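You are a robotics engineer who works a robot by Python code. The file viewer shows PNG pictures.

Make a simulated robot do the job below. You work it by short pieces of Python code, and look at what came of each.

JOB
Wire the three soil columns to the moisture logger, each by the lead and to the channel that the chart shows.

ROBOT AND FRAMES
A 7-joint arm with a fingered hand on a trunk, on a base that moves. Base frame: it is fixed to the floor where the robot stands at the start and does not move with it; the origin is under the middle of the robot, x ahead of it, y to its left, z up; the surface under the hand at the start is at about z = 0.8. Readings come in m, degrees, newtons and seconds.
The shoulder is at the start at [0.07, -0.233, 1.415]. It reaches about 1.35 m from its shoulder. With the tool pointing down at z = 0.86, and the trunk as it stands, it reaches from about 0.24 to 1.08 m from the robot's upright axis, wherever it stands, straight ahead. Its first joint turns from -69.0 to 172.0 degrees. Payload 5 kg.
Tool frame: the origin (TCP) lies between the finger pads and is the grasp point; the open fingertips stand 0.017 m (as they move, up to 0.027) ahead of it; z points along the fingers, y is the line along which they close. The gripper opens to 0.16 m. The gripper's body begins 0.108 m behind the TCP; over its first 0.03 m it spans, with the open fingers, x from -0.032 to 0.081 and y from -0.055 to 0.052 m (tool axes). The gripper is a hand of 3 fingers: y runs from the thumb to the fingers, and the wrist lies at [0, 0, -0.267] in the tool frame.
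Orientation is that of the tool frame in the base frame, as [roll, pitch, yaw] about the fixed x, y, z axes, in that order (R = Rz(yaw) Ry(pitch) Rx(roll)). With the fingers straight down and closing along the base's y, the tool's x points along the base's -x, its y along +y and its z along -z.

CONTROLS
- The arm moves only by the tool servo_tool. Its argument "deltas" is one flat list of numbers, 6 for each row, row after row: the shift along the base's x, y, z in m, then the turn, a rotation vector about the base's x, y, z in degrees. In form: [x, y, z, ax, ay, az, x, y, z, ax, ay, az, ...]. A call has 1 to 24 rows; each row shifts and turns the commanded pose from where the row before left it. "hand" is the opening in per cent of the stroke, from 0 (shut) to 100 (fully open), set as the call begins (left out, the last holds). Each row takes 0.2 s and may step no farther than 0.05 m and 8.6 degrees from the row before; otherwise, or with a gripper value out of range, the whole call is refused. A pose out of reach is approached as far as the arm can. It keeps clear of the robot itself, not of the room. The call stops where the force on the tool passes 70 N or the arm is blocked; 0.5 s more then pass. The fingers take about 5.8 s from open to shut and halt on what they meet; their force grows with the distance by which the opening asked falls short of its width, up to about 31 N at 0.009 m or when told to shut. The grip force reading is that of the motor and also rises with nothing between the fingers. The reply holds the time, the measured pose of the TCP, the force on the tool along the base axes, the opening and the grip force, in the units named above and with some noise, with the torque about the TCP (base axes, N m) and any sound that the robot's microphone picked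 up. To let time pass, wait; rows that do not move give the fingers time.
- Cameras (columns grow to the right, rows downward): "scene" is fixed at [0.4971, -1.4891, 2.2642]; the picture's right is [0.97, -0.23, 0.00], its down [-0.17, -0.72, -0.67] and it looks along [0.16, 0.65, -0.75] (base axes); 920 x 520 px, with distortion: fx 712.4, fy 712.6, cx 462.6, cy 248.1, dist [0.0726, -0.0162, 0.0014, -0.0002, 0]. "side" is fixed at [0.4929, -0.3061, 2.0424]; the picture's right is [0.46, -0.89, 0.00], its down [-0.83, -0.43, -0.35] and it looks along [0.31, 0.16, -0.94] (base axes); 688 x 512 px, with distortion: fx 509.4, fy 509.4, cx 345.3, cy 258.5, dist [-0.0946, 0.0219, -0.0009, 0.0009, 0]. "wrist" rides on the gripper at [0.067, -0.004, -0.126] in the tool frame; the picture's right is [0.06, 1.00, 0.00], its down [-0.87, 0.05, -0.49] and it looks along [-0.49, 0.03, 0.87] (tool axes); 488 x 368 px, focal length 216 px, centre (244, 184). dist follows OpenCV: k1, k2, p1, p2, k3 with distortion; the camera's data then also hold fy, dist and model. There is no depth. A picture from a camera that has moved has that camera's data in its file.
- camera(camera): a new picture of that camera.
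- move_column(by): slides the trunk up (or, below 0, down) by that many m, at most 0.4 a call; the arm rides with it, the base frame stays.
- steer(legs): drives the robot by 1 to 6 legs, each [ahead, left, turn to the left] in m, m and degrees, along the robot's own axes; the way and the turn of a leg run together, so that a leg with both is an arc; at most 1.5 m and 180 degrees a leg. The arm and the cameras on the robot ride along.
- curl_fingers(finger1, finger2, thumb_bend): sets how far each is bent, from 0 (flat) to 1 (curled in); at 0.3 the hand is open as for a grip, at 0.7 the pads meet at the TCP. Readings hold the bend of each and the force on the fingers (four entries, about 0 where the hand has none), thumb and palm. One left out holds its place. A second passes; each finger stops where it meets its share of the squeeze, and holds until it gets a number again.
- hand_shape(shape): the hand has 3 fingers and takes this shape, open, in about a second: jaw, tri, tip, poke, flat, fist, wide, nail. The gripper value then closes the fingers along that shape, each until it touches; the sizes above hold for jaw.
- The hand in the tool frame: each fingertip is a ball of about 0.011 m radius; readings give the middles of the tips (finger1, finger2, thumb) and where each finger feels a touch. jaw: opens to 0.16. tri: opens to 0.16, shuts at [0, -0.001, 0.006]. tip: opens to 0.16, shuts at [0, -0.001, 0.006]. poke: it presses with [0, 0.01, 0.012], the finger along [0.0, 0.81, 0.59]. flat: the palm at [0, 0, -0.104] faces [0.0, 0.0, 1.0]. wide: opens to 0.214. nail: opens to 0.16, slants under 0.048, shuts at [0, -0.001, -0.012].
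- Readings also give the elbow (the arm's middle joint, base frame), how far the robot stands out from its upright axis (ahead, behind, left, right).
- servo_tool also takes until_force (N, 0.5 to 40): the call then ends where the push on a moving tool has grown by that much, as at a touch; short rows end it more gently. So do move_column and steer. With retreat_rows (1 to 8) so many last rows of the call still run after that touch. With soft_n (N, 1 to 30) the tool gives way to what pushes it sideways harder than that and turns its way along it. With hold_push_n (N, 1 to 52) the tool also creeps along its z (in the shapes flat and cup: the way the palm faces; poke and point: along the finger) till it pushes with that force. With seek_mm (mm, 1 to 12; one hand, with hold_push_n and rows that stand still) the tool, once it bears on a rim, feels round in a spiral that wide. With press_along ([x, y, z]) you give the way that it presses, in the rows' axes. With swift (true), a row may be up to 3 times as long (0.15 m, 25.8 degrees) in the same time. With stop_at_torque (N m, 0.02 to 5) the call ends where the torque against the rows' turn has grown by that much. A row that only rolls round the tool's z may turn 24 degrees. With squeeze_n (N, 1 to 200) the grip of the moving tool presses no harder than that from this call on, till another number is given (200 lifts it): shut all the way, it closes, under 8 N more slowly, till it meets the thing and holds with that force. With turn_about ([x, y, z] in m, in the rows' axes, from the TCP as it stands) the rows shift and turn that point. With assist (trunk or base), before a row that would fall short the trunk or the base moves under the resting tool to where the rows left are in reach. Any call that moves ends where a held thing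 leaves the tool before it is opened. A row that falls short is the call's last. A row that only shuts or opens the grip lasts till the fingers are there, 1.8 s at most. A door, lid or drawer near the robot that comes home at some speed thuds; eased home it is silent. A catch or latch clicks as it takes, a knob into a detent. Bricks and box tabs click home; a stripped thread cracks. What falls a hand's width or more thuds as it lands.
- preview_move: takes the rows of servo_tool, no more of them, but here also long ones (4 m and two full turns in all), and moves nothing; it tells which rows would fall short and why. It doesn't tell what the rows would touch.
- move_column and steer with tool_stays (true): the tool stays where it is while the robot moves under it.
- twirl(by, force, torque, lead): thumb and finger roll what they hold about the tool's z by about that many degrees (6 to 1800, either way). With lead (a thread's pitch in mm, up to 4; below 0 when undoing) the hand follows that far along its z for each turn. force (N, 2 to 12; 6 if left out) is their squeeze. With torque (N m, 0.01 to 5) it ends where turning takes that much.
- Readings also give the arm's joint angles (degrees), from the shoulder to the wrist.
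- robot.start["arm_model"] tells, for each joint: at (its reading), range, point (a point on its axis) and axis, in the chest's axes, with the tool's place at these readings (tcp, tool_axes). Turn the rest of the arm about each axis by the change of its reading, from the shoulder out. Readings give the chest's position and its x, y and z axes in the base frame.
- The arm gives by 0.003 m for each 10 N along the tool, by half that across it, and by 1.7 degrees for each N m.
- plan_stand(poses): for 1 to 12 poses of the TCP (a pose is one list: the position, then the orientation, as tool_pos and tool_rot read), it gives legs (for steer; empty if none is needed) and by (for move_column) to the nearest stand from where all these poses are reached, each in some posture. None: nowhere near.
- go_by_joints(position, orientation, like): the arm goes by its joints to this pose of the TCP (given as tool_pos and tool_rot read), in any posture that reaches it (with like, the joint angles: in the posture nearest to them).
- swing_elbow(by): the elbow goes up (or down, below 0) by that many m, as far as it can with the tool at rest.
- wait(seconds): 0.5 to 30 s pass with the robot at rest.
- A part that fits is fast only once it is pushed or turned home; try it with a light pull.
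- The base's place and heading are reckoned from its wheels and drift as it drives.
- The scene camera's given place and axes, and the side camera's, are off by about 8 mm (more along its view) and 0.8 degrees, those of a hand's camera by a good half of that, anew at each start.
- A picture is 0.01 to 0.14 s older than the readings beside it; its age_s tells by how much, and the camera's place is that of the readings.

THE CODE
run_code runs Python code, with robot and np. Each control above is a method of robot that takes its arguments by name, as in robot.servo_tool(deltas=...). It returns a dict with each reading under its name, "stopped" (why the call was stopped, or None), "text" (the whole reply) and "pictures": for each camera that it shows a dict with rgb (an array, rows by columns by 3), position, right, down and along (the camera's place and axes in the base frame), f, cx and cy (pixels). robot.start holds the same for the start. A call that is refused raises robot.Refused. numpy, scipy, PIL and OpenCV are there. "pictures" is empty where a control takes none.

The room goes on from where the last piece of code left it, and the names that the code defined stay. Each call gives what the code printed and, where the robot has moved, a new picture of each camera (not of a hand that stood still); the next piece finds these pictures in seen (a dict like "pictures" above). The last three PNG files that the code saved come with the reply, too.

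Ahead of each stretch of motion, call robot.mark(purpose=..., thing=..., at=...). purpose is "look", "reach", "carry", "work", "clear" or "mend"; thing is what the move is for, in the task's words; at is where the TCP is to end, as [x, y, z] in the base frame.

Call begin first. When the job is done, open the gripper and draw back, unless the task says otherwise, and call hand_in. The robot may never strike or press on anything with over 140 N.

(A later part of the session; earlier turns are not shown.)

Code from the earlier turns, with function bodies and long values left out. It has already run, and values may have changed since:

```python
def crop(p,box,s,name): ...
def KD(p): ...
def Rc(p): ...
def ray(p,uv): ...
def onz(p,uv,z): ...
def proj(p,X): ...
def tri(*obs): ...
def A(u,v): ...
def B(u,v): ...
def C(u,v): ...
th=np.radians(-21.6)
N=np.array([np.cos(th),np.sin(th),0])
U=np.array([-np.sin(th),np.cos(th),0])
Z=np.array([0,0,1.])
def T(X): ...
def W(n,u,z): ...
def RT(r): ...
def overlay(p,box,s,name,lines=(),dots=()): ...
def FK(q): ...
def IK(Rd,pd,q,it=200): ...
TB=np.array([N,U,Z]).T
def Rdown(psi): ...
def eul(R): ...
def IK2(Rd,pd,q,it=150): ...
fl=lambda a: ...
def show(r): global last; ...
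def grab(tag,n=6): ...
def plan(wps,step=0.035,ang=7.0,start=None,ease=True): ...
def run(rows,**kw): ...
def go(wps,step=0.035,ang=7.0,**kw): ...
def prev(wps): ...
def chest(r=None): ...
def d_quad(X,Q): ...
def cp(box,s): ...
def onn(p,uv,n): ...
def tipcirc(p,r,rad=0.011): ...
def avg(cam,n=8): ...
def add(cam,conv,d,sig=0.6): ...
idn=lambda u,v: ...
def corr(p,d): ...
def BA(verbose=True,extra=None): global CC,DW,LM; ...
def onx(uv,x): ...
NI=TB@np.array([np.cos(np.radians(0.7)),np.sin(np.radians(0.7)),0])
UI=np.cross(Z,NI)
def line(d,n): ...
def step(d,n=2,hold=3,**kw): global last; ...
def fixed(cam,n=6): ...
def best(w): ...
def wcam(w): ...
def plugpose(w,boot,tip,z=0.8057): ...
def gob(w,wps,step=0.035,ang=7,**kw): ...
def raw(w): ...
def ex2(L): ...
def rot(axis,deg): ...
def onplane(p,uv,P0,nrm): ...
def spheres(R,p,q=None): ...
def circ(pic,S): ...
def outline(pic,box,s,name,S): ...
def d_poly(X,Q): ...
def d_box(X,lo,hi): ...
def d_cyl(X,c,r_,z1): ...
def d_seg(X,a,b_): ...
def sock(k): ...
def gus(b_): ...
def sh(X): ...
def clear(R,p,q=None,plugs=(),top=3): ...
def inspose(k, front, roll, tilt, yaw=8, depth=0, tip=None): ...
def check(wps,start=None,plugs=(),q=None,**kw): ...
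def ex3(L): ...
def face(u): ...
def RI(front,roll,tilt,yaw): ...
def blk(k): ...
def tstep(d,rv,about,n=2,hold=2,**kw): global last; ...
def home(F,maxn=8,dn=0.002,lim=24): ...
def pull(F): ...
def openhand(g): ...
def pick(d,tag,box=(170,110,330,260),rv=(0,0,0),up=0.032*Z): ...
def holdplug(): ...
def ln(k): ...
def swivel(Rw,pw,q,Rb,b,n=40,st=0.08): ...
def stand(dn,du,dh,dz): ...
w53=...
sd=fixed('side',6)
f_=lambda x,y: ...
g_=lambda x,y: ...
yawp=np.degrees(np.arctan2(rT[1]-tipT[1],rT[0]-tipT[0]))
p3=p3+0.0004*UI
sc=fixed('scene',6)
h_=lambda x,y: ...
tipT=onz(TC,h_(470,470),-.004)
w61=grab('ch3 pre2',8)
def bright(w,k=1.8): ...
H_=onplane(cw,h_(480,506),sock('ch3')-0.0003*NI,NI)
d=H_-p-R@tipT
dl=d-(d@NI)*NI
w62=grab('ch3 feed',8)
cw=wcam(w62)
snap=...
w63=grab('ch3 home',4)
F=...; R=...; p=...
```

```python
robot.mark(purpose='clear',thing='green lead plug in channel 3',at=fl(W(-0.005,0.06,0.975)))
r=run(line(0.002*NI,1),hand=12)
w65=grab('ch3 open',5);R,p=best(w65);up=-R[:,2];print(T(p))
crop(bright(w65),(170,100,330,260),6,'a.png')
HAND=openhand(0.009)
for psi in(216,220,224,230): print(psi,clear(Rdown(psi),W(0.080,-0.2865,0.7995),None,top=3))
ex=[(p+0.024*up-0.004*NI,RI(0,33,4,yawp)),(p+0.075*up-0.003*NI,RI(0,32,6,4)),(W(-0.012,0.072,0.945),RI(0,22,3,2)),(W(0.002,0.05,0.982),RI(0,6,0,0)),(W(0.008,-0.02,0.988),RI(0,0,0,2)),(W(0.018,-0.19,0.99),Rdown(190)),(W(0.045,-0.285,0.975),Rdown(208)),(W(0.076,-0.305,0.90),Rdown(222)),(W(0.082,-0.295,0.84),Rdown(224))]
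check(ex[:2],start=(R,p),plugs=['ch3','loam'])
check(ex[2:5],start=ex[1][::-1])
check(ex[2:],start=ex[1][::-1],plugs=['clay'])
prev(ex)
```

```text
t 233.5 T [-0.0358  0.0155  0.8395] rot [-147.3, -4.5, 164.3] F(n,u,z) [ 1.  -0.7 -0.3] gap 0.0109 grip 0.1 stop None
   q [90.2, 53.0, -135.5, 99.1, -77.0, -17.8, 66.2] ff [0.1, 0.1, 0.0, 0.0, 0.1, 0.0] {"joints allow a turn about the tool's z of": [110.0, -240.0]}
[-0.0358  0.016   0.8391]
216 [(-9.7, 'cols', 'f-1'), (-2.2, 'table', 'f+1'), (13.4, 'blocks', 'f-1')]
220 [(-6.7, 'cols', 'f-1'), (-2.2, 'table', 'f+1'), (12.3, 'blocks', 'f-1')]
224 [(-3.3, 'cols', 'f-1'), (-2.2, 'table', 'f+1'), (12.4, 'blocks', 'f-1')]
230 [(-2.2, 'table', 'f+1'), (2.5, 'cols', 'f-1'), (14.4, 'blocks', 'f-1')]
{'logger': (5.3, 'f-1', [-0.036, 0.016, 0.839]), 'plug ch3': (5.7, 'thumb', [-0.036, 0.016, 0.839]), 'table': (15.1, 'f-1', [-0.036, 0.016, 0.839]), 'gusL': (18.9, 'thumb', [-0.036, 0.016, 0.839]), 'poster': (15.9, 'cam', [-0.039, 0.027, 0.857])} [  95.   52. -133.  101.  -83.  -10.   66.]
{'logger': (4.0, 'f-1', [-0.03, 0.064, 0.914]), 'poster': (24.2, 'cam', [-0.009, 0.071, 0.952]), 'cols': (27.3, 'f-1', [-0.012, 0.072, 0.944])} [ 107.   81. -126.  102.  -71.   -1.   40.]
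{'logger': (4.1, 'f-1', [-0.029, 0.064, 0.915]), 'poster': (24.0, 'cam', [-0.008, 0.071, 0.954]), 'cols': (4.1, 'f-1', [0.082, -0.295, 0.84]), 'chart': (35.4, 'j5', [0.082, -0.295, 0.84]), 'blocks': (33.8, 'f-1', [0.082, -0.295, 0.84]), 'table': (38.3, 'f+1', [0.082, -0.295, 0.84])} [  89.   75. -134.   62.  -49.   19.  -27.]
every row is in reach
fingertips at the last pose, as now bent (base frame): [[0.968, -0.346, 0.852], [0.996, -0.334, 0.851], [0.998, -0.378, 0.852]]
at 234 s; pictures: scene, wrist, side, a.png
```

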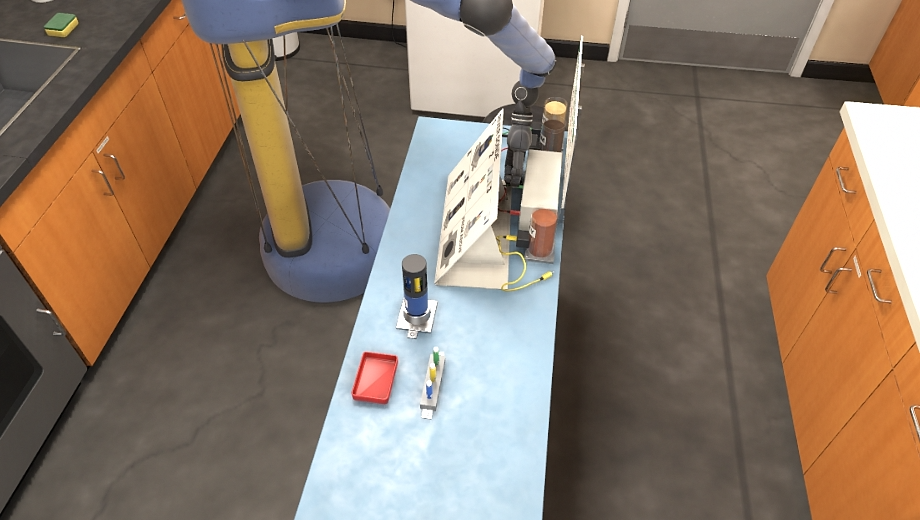

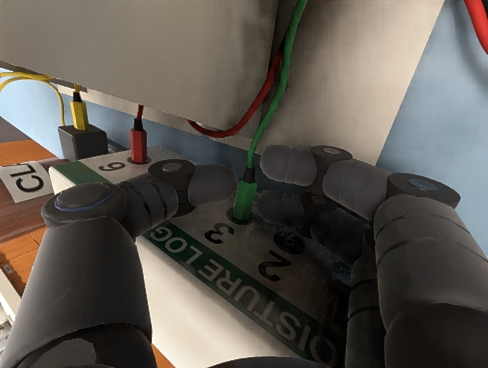

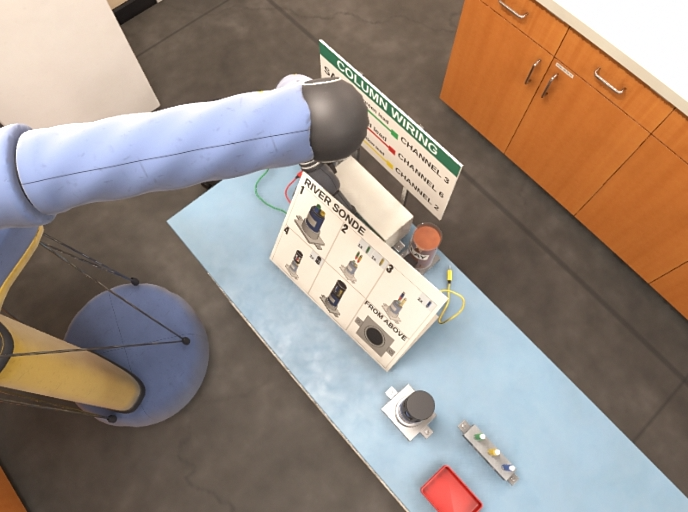

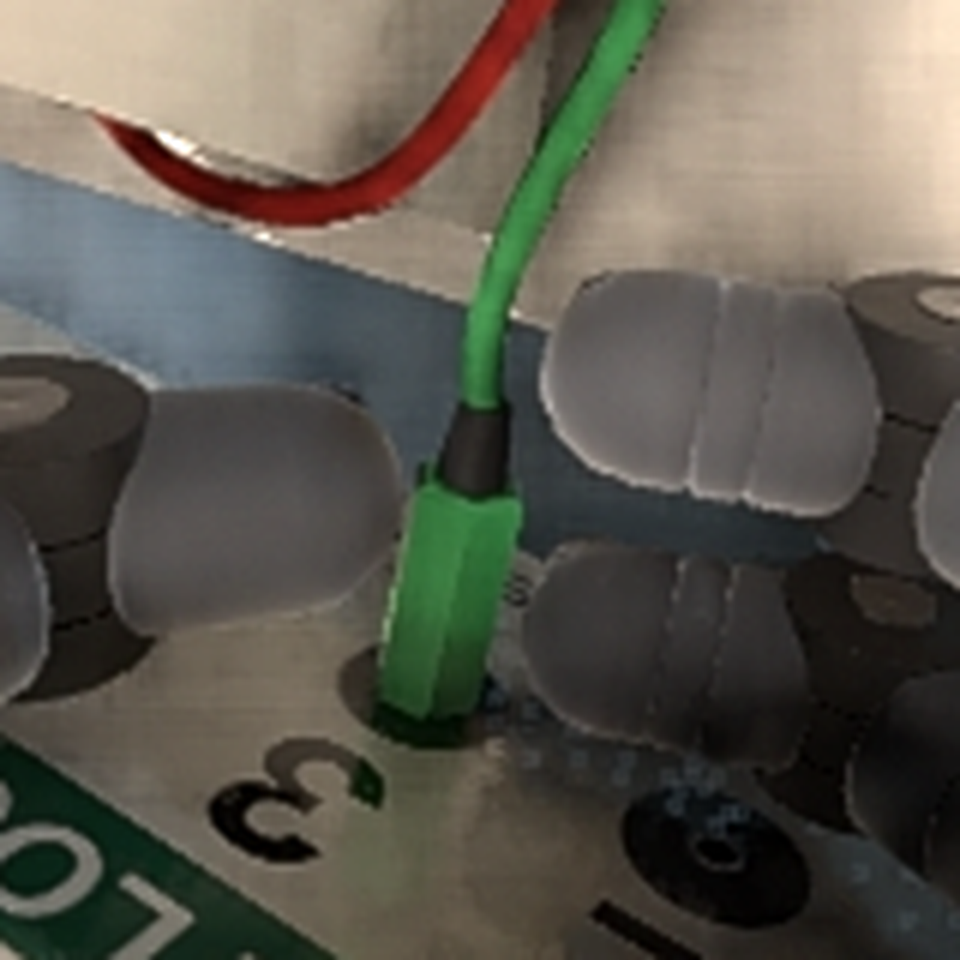

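```python
ex=[(p+0.024*up-0.004*NI,RI(0,33,4,yawp)),(p+0.07*up-0.007*NI,RI(0,33,4,4)),(W(-0.036,0.078,0.935),RI(0,26,2,2)),(W(-0.008,0.072,0.973),RI(0,11,0,0)),(W(0.006,0.0,0.99),RI(0,0,0,2)),(W(0.018,-0.19,0.992),Rdown(192)),(W(0.05,-0.295,0.975),Rdown(214)),(W(0.083,-0.315,0.91),Rdown(228)),(W(0.086,-0.305,0.855),Rdown(231))]
check(ex[:2],start=(R,p),plugs=['ch3','loam'])
check(ex[2:5],start=ex[1][::-1])
check(ex[2:7],start=ex[1][::-1])
check(ex[2:],start=ex[1][::-1],plugs=['clay'])
prev(ex)
print(robot.camera(camera='wrist')['finger_gap'])
sc=fixed('scene',8);sd=fixed('side',8)
crop(sc,(485,200,570,300),10,'a.png');crop(sd,(400,210,480,330),8,'b.png')
th=np.linspace(0,2*np.pi,40);cc=sock('clay')+0.067*NI+0.001*UI
ring=lambda z,r_=0.033:([np.r_[(cc+r_*(np.cos(t)*N+np.sin(t)*U))[:2],z] for t in th],(0,255,0))
overlay(wcam(w53),(290,0,488,160),6,'c.png',lines=[ring(.952),ring(.808)])
```

```text
{'logger': (5.3, 'f-1', [-0.036, 0.016, 0.839]), 'plug ch3': (5.7, 'thumb', [-0.036, 0.016, 0.839]), 'table': (15.1, 'f-1', [-0.036, 0.016, 0.839]), 'gusL': (18.9, 'thumb', [-0.036, 0.016, 0.839]), 'poster': (16.0, 'cam', [-0.039, 0.027, 0.855])} [  94.   52. -134.  102.  -83.  -12.   69.]
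{'logger': (11.4, 'f-1', [-0.042, 0.054, 0.898]), 'poster': (27.7, 'cam', [-0.018, 0.075, 0.962])} [ 107.   80. -126.  103.  -71.   -1.   42.]
{'logger': (11.4, 'f-1', [-0.042, 0.054, 0.898]), 'poster': (27.6, 'cam', [-0.021, 0.076, 0.959]), 'chart': (35.8, 'box', [0.021, -0.209, 0.991]), 'cols': (34.4, 'f-1', [0.035, -0.255, 0.984])} [ 107.   87. -128.   72.  -70.    7.  -24.]
{'logger': (11.4, 'f-1', [-0.042, 0.054, 0.898]), 'poster': (27.6, 'cam', [-0.02, 0.076, 0.959]), 'chart': (36.0, 'box', [0.02, -0.205, 0.992]), 'cols': (18.7, 'f-1', [0.086, -0.305, 0.855])} [  91.   76. -134.   61.  -50.   20.  -36.]
every row is in reach
fingertips at the last pose, as now bent (base frame): [[0.967, -0.359, 0.867], [0.993, -0.344, 0.866], [1.0, -0.388, 0.867]]
Traceback (most recent call last):
  File "code103", line 7, in <module>
    print(robot.camera(camera='wrist')['finger_gap'])
          ~~~~~~~~~~~~~~~~~~~~~~~~~~~~^^^^^^^^^^^^^^
KeyError: 'finger_gap'
at 234 s; pictures: scene, wrist, side
```

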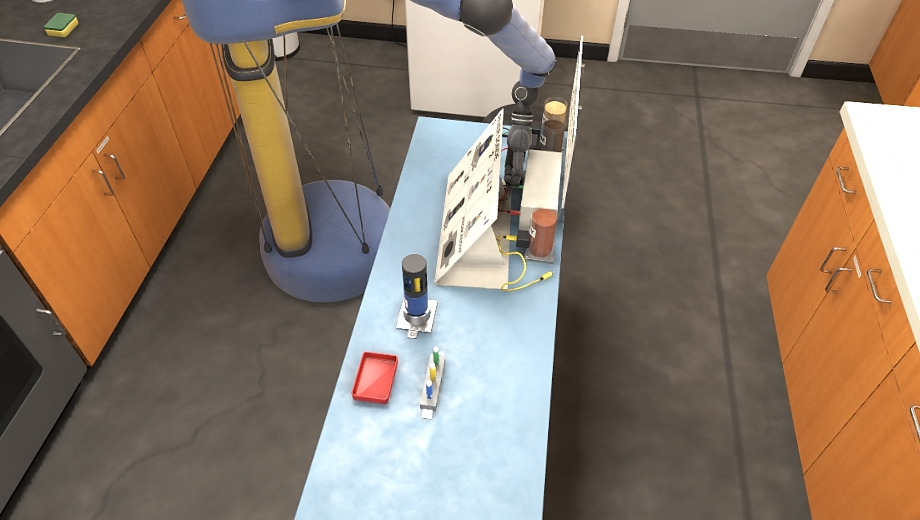

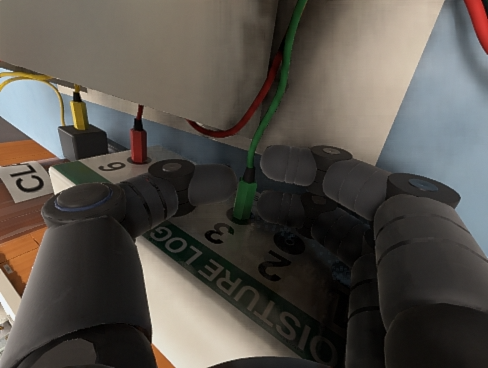

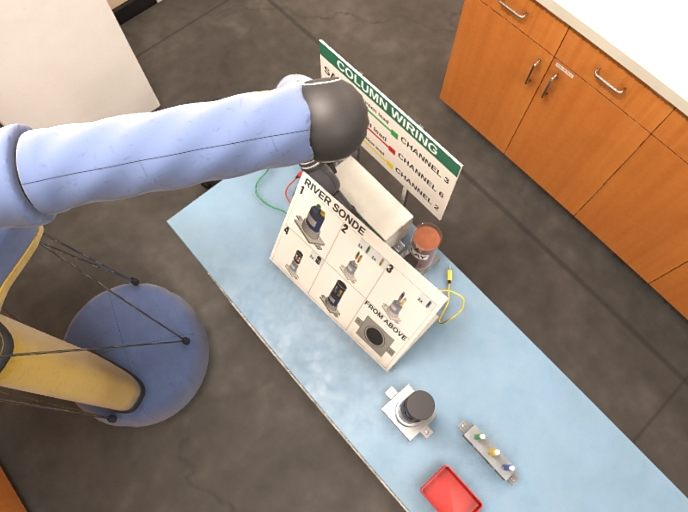

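```python
sc=fixed('scene',8);sd=fixed('side',8)
crop(sc,(485,200,570,300),10,'a.png');crop(sd,(400,210,480,330),8,'b.png')
th=np.linspace(0,2*np.pi,40);cc=sock('clay')+0.067*NI+0.001*UI
ring=lambda z,r_=0.033:([np.r_[(cc+r_*(np.cos(t)*N+np.sin(t)*U))[:2],z] for t in th],(0,255,0))
overlay(wcam(w53),(290,0,488,160),6,'c.png',lines=[ring(.952),ring(.808)])
```

```text
at 234 s; pictures: a.png, b.png, c.png
```

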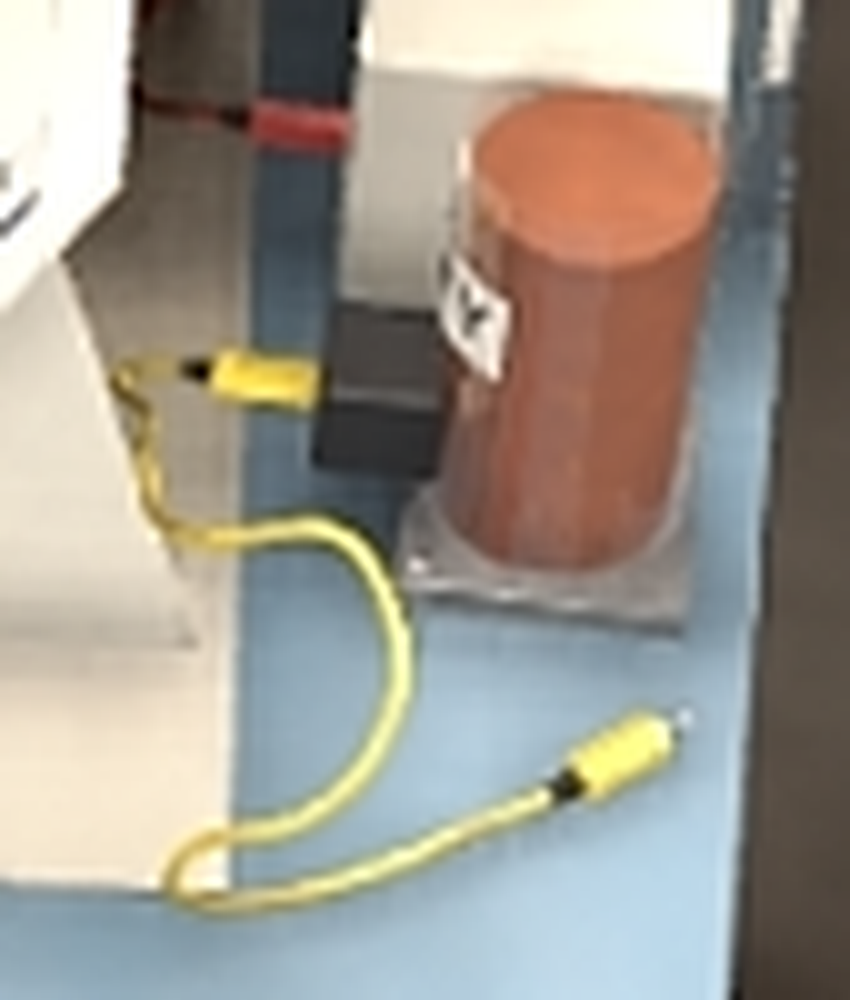

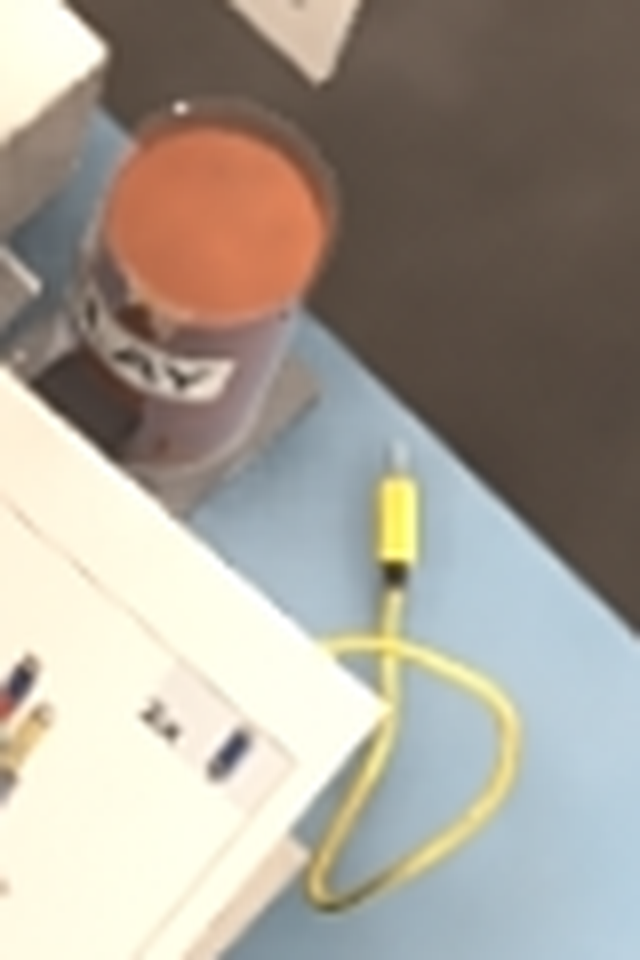

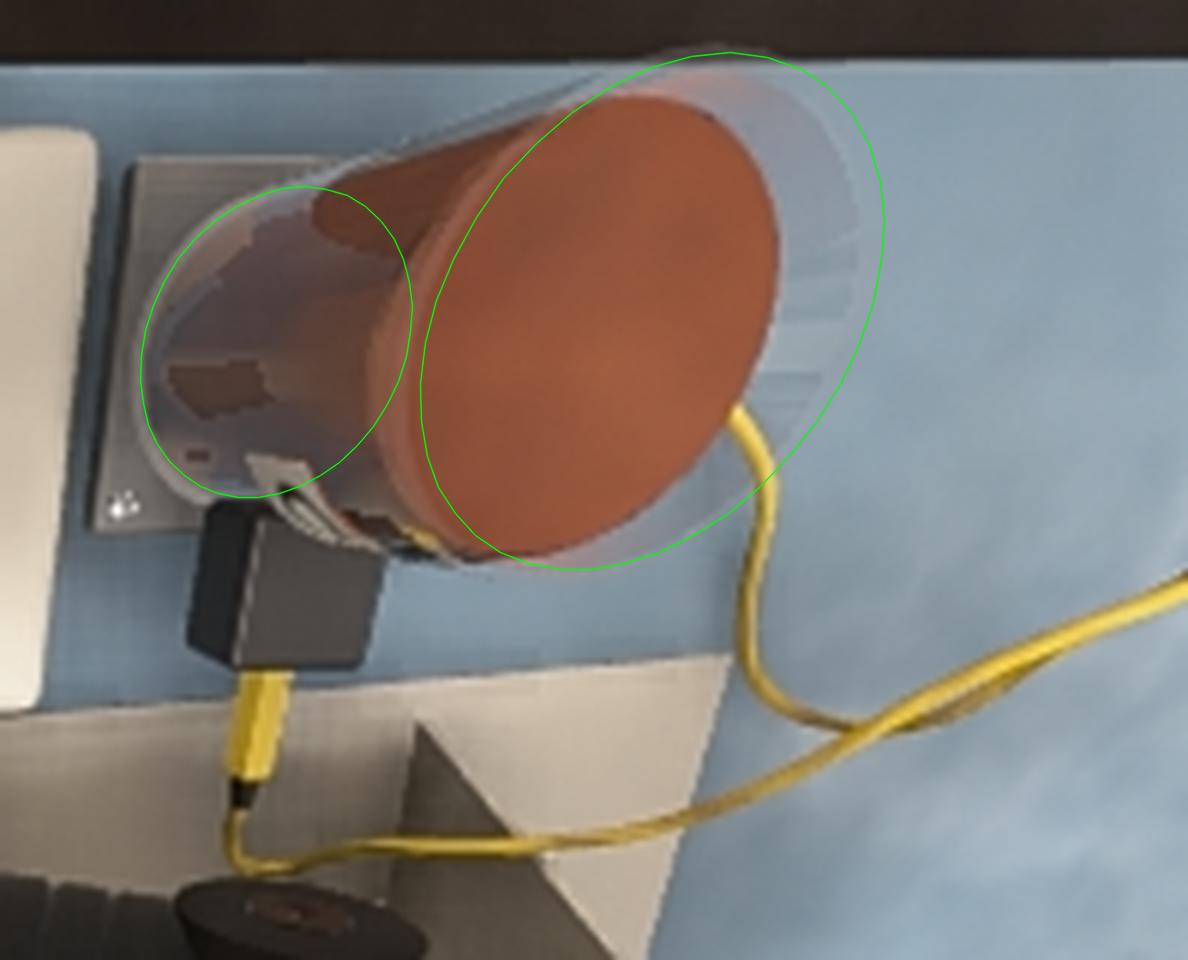

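```python
from scipy.interpolate import splprep,splev
def dens(P,n=300):
    t,_=splprep(np.array(P,float).T,s=0,k=2);return np.array(splev(np.linspace(0,1,n),t)).T
cs=[(180,370),(140,365),(122,380),(142,415),(150,480),(165,525),(220,538),(310,525),(370,565),(400,640),(398,710),(360,780),(290,825),(215,840),(172,880),(200,905),(280,895),(400,860),(480,820),(548,795)]
cs=[(485+x/10-.5,200+y/10-.5) for x,y in cs]
cd=dens([(320,648),(380,645),(440,660),(495,695),(515,740),(495,800),(440,850),(380,890),(335,907),(315,885),(335,840),(375,765),(392,700),(390,640),(394,590)])
cd=np.c_[400+cd[:,0]/8-.5,210+cd[:,1]/8-.5]
YC=[]
for i,a in enumerate(cs):
    res=[tri((sc,a),(sd,b_)) for b_ in cd];e=np.array([x[1].sum() for x in res])
    c=[(j,T(res[j][0]).round(3).tolist(),round(e[j]*1000,1)) for j in range(len(e)) if e[j]<0.004 and (j==0 or e[j]<=e[j-1]) and (j==len(e)-1 or e[j]<=e[j+1])]
    print(i,c)
```

```text
0 [(99, [-0.03, -0.375, 1.037], np.float64(0.0)), (248, [-0.032, -0.342, 1.002], np.float64(0.3))]
1 [(110, [-0.039, -0.377, 1.039], np.float64(0.1)), (237, [-0.042, -0.347, 1.007], np.float64(0.3))]
2 [(118, [-0.043, -0.377, 1.034], np.float64(0.0)), (230, [-0.045, -0.349, 1.003], np.float64(0.0))]
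3 [(117, [-0.038, -0.377, 1.022], np.float64(0.3)), (231, [-0.04, -0.347, 0.99], np.float64(0.2))]
4 [(124, [-0.035, -0.375, 0.998], np.float64(0.3)), (225, [-0.037, -0.347, 0.967], np.float64(0.0))]
5 [(125, [-0.031, -0.374, 0.981], np.float64(0.1)), (224, [-0.032, -0.346, 0.95], np.float64(0.4))]
6 [(110, [-0.017, -0.374, 0.979], np.float64(0.3)), (238, [-0.019, -0.341, 0.942], np.float64(0.1))]
7 [(0, [0.003, -0.304, 0.91], np.float64(1.5)), (82, [0.003, -0.363, 0.976], np.float64(0.3)), (266, [0.003, -0.327, 0.936], np.float64(0.2))]
8 [(24, [0.018, -0.316, 0.911], np.float64(0.1)), (62, [0.019, -0.346, 0.945], np.float64(0.1)), (278, [0.018, -0.317, 0.912], np.float64(0.3))]
9 [(18, [0.028, -0.308, 0.875], np.float64(0.0)), (66, [0.028, -0.347, 0.92], np.float64(0.1)), (277, [0.028, -0.315, 0.883], np.float64(0.2))]
10 [(0, [0.03, -0.295, 0.832], np.float64(1.4)), (81, [0.03, -0.358, 0.906], np.float64(0.1)), (266, [0.03, -0.32, 0.861], np.float64(0.0))]
11 [(101, [0.023, -0.367, 0.887], np.float64(0.2)), (246, [0.022, -0.329, 0.842], np.float64(0.1))]
12 [(128, [0.007, -0.368, 0.867], np.float64(0.2)), (221, [0.006, -0.337, 0.83], np.float64(0.2))]
13 [(155, [-0.012, -0.364, 0.853], np.float64(0.1)), (199, [-0.013, -0.343, 0.827], np.float64(0.3))]
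14 [(177, [-0.022, -0.356, 0.825], np.float64(0.6))]
15 [(168, [-0.014, -0.36, 0.821], np.float64(0.2)), (187, [-0.015, -0.346, 0.804], np.float64(0.0))]
16 [(141, [0.006, -0.365, 0.835], np.float64(0.0)), (210, [0.005, -0.338, 0.802], np.float64(0.0))]
17 [(100, [0.035, -0.365, 0.856], np.float64(0.3)), (247, [0.035, -0.326, 0.808], np.float64(0.0))]
18 [(14, [0.055, -0.297, 0.794], np.float64(0.1)), (69, [0.054, -0.344, 0.851], np.float64(0.2)), (275, [0.055, -0.308, 0.808], np.float64(0.0))]
19 [(297, [0.072, -0.294, 0.804], np.float64(0.4))]
at 234 s; pictures: none, as the robot has not moved
```

```python
r=gob(w65,ex[:2],step=0.01,ang=3,until_force=5,hand=12.5)
if not r['stopped']:
    w66=grab('out ch3',4)
    rows,Pp,Rr=plan(ex[2:],step=0.027,ang=6,start=best(w66))
    k=int(np.argmax((T(Pp)[:,1]<0.01)&(T(Pp)[:,2]>.97)));print(len(rows),k)
    r=run(rows[:k]);w67=grab('slot',3)
    if not r['stopped'] and np.linalg.norm(r['contact_force'])<3:
        robot.mark(purpose='reach',thing='free plug of the yellow lead',at=fl(W(0.080,-0.2865,0.80)))
        r=run(rows[k:]);w68=grab('hover yA',5)
        crop(w68,(150,60,400,260),4,'b.png')
    crop(bright(w66,1.3),(0,0,488,368),2.4,'a.png')
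```

```text
t 236.9 T [-0.0417  0.0524  0.8982] rot [-147.1, -6.3, 162.5] F(n,u,z) [ 0.1  0.2 -0.1] gap 0.0181 grip 0.0 stop None
   q [94.9, 51.6, -133.9, 103.0, -83.4, -12.1, 70.5] ff [0.0, 0.1, 0.1, 0.0, 0.0, 0.1] {"joints allow a turn about the tool's z of": [100.0, -240.0]}
26 8
t 239.0 T [ 0.0073 -0.0012  0.9899] rot [-180.0, 0.1, 160.7] F(n,u,z) [ 0.5 -0.7  0.4] gap 0.0181 grip 0.0 stop None
   q [105.6, 79.9, -123.6, 104.0, -71.6, -2.2, 43.5] ff [0.0, 0.1, 0.0, 0.0, 0.0, 0.1] {"joints allow a turn about the tool's z of": [130.0, -210.0]}
t 243.2 T [ 0.0871 -0.3067  0.8528] rot [179.8, 0.1, -151.0] F(n,u,z) [-0.2  0.6 -0.5] gap 0.0181 grip 0.0 stop None
   q [87.1, 77.6, -125.8, 62.1, -54.3, 16.2, -37.5] ff [0.0, 0.0, 0.1, 0.0, 0.0, 0.0] {"joints allow a turn about the tool's z of": [220.0, -140.0]}
at 243 s; pictures: scene, wrist, side, b.png, a.png
```

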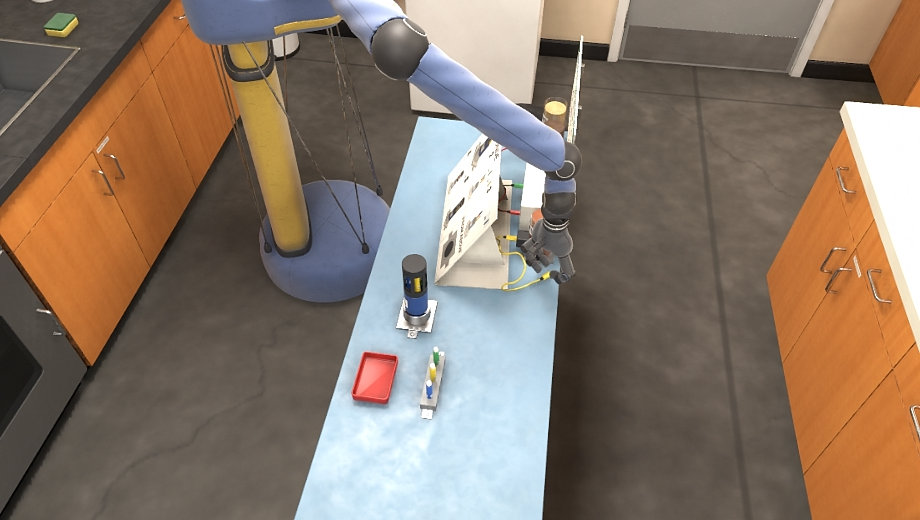

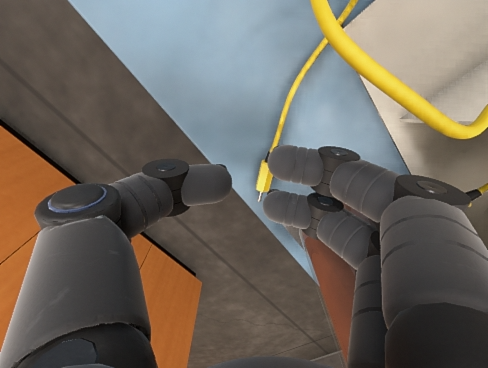

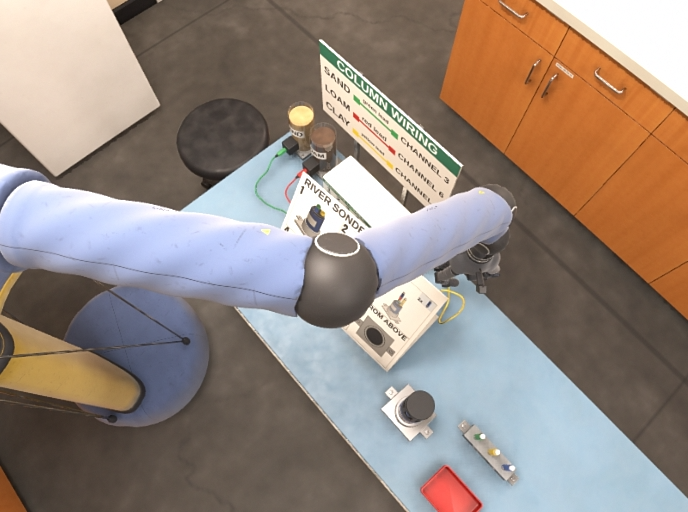

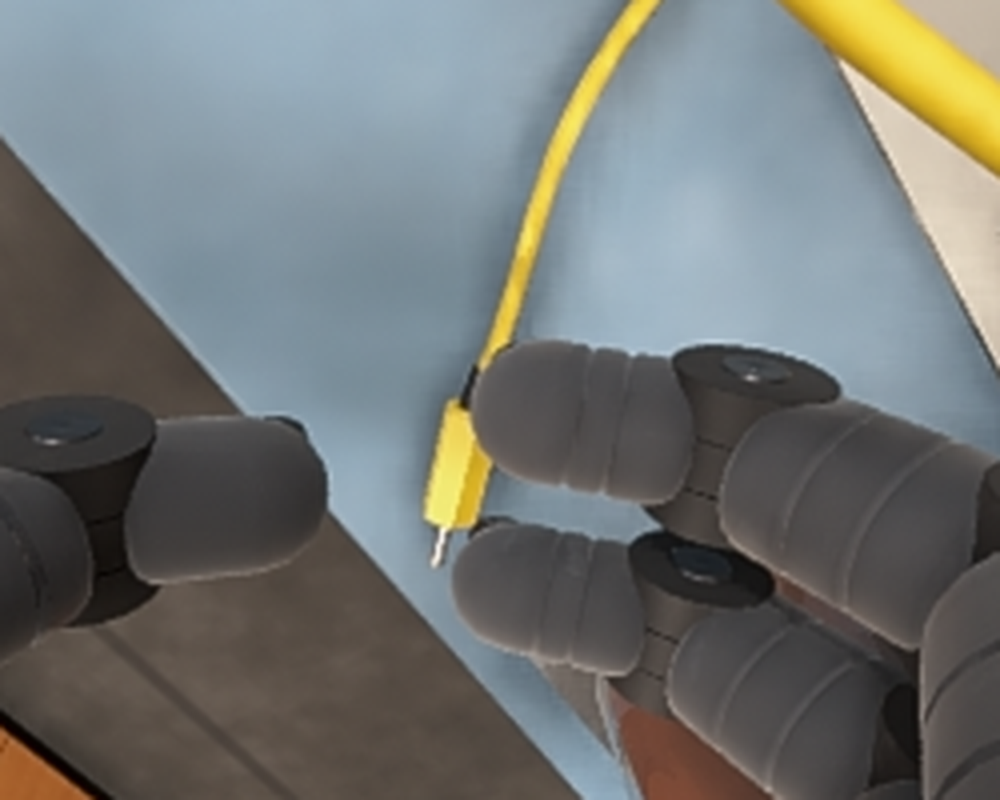

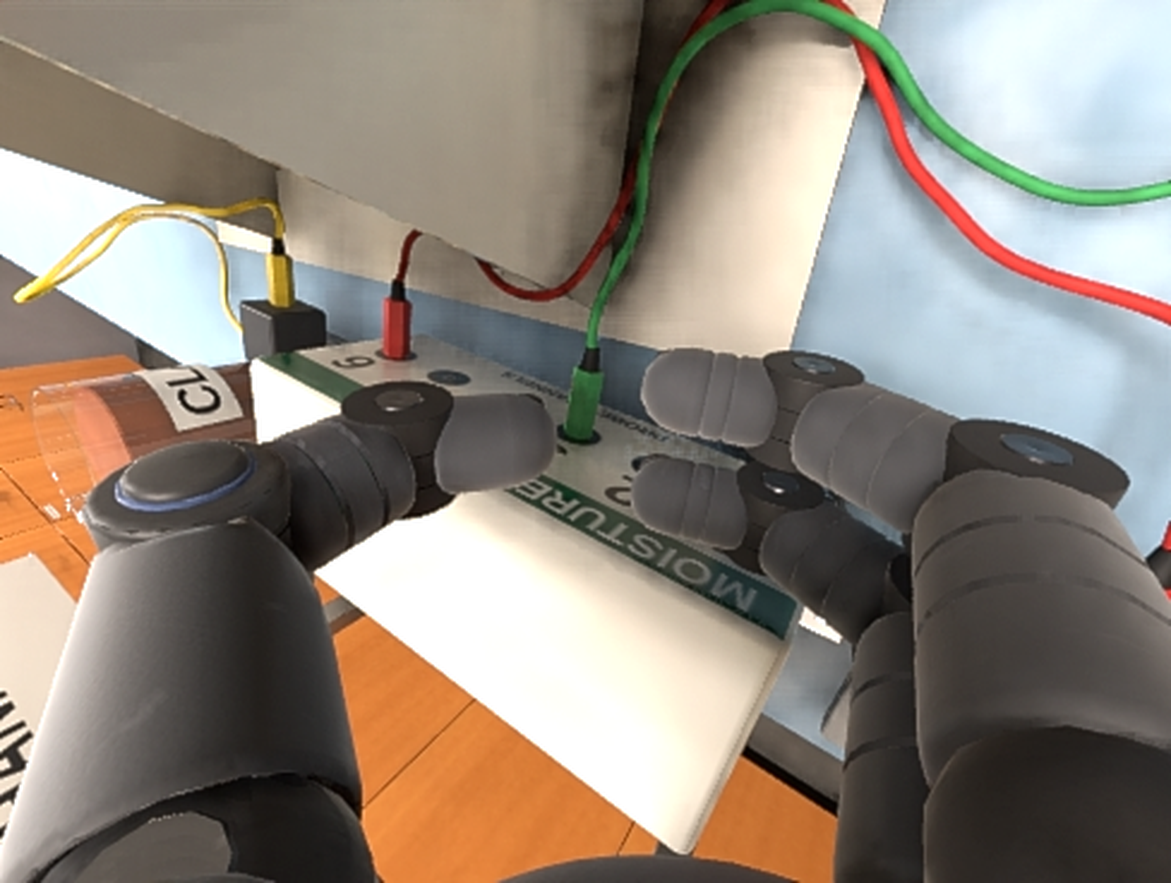

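```python
cw=wcam(w68);R,p=best(w68);f2=lambda x,y:(150+x/4-.5,60+y/4-.5)
pts={k:onz(cw,f2(*v),.8057) for k,v in dict(boot=(486,368),front=(451,517),tip=(435,568)).items()}
for k,v in pts.items(): print(k,T(v))
ax=pts['tip']-pts['boot'];L=np.linalg.norm(ax);ax/=L;dr=np.degrees(np.arctan2(ax@U,ax@N))%360;print(L,dr)
rear=pts['boot']+0.009*ax
print('edge',T(onz(cw,f2(0,133),.7997)),T(onz(cw,f2(582,800),.7997)))
overlay(cw,(260,190,400,368),5,'a.png',lines=[ring(.808),ring(.84),ring(.87),ring(.90)])
cs2=dens(cs,300);YC=[]
for px in[(318,3),(330,30),(355,58),(390,85),(425,112),(455,130),(485,122)]:
    res=[tri((cw,px),(sc,b_)) for b_ in cs2[60:200]];e=np.array([x[1].sum() for x in res]);j=e.argmin();YC.append(res[j][0]);print(px,T(res[j][0]),e[j])
sd_=np.cross(Z,ax)
for dpsi in(4,7):
  for lean,tilt in((0,0),(2,0),(2,2),(2,-2),(4,0)):
    Rg=rot(sd_,tilt)@rot(ax,lean)@Rdown(dr+180+dpsi);pg=rear+0.0012*ax-0.001*Rg[:,1];pg[2]=0.799
    print(dpsi,lean,tilt,(TB.T@-Rg[:,2]).round(3),[c for c in clear(Rg,pg,None,top=3) if c[1]!='table'],[(Rg.T@(y-pg)).round(3).tolist() for y in YC[:4]])
sc2=fixed('scene',5);outline(sc2,(495,200,595,300),9,'b.png',spheres(R,p))
```

```text
boot [ 0.0722 -0.293   0.8057]
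front [ 0.0982 -0.2666  0.8057]
tip [ 0.1091 -0.2569  0.8057]
0.051586413947860926 44.335329510893274
edge [ 0.123  -0.3848  0.7997] [ 0.1216 -0.1589  0.7997]
(318, 3) [ 0.0299 -0.3598  0.9062] 1.884079563827027e-05
(330, 30) [ 0.0303 -0.3529  0.908 ] 9.934592829240848e-05
(355, 58) [-0.0212 -0.3104  0.7788] 6.106672264019288e-05
(390, 85) [ 0.0253 -0.3339  0.9165] 0.00024079264342185159
(425, 112) [ 0.0191 -0.321   0.9154] 8.04747489514034e-05
(455, 130) [-0.013  -0.2781  0.875 ] 0.00015627121155932896
(485, 122) [-0.0007 -0.3012  0.9068] 0.000509344397248746
4 0 0 [0. 0. 1.] [(0.7, 'cols', 'f-1'), (13.7, 'blocks', 'f-1')] [[0.088, -0.011, -0.107], [0.083, -0.007, -0.109], [0.085, 0.06, 0.02], [0.072, 0.009, -0.117]]
4 2 0 [ 0.024 -0.025  0.999] [(1.4, 'cols', 'f-1'), (15.3, 'blocks', 'f-1')] [[0.088, -0.007, -0.108], [0.083, -0.003, -0.109], [0.085, 0.059, 0.022], [0.072, 0.014, -0.117]]
4 2 2 [ 0.049 -0.001  0.999] [(-0.4, 'cols', 'f-1'), (14.4, 'blocks', 'f-1')] [[0.092, -0.007, -0.105], [0.086, -0.003, -0.106], [0.085, 0.059, 0.025], [0.076, 0.014, -0.115]]
4 2 -2 [-0.001 -0.049  0.999] [(3.2, 'cols', 'f-1'), (16.2, 'blocks', 'f-1')] [[0.084, -0.008, -0.111], [0.079, -0.003, -0.112], [0.086, 0.059, 0.019], [0.068, 0.013, -0.12]]
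4 4 0 [ 0.049 -0.05   0.998] [(2.2, 'cols', 'f-1'), (17.0, 'blocks', 'f-1')] [[0.088, -0.004, -0.108], [0.082, 0.001, -0.11], [0.085, 0.058, 0.024], [0.071, 0.018, -0.117]]
7 0 0 [0. 0. 1.] [(3.7, 'cols', 'f-1'), (15.1, 'blocks', 'f-1')] [[0.089, -0.006, -0.107], [0.083, -0.002, -0.109], [0.082, 0.064, 0.02], [0.071, 0.013, -0.117]]
7 2 0 [ 0.024 -0.025  0.999] [(4.3, 'cols', 'f-1'), (16.6, 'blocks', 'f-1')] [[0.088, -0.003, -0.108], [0.083, 0.001, -0.109], [0.082, 0.064, 0.022], [0.071, 0.017, -0.117]]
7 2 2 [ 0.049 -0.001  0.999] [(2.6, 'cols', 'f-1'), (15.6, 'blocks', 'f-1')] [[0.092, -0.002, -0.105], [0.086, 0.002, -0.106], [0.081, 0.063, 0.025], [0.075, 0.018, -0.115]]
7 2 -2 [-0.001 -0.049  0.999] [(6.1, 'cols', 'f-1'), (17.8, 'blocks', 'f-1')] [[0.084, -0.003, -0.111], [0.079, 0.001, -0.112], [0.083, 0.064, 0.019], [0.067, 0.017, -0.12]]
7 4 0 [ 0.049 -0.05   0.998] [(5.0, 'cols', 'f-1'), (18.2, 'blocks', 'f-1')] [[0.088, 0.001, -0.108], [0.082, 0.005, -0.11], [0.082, 0.063, 0.024], [0.07, 0.021, -0.117]]
at 243 s; pictures: a.png, b.png
```

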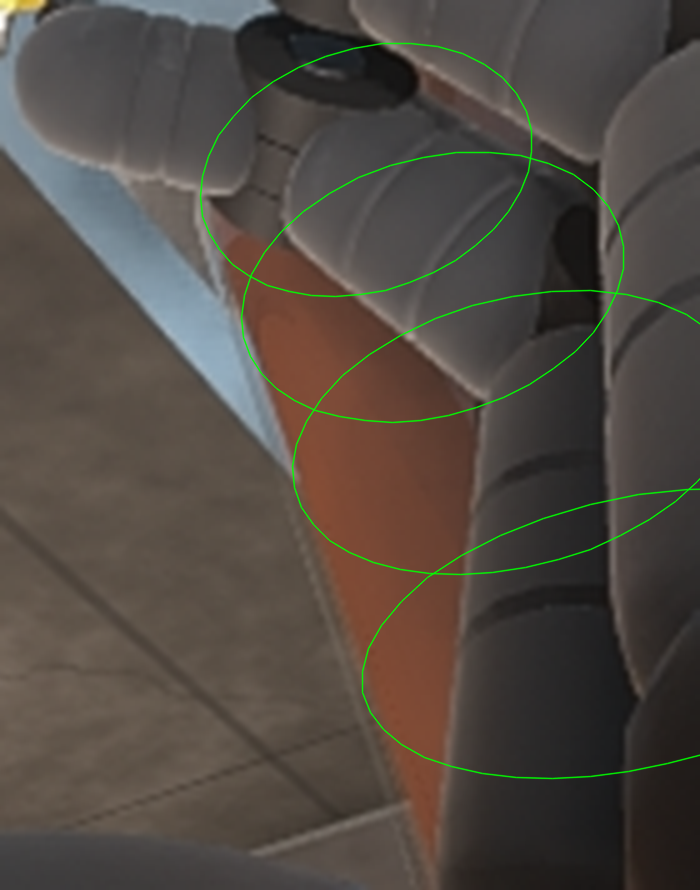

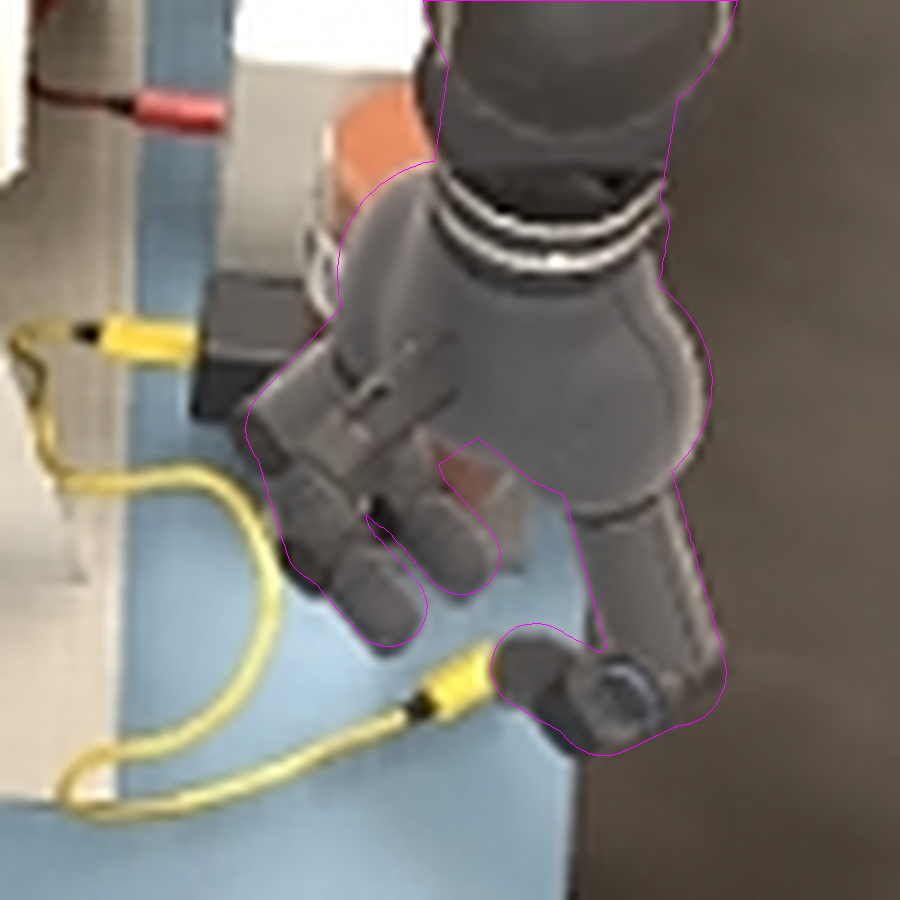

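```python
Rg=rot(ax,0.5)@Rdown(dr+180+8);pg=rear+0.0010*ax-0.0003*Rg[:,1];pg[2]=0.804
wq=[(pg+0.014*Z-0.001*U,Rg),(pg,Rg)]
check(wq,start=best(w68),plugs=['clay'])
r=gob(w68,wq,step=0.009,ang=3,until_force=3)
w69=grab('low yA',5)
crop(w69,(170,110,330,260),6,'a.png')
sc2=fixed('scene',5);crop(sc2,(495,210,595,310),9,'b.png')
```

```text
{'cols': (5.0, 'f-1', [0.08, -0.286, 0.807]), 'blocks': (15.7, 'f-1', [0.08, -0.286, 0.804]), 'table': (2.1, 'thumb', [0.08, -0.286, 0.804]), 'chart': (30.2, 'j5', [0.08, -0.286, 0.804])} [  81.   74. -126.   60.  -48.   19.  -35.]
t 246.1 T [ 0.0781 -0.286   0.8048] rot [179.5, -0.1, -149.0] F(n,u,z) [-0.5  0.1 -0.3] gap 0.0181 grip 0.0 stop None
   q [78.6, 75.7, -121.1, 62.0, -50.4, 15.7, -36.9] ff [0.1, 0.1, 0.0, 0.1, 0.0, 0.0] {"joints allow a turn about the tool's z of": [220.0, -140.0]}
at 246 s; pictures: scene, wrist, side, a.png, b.png
```

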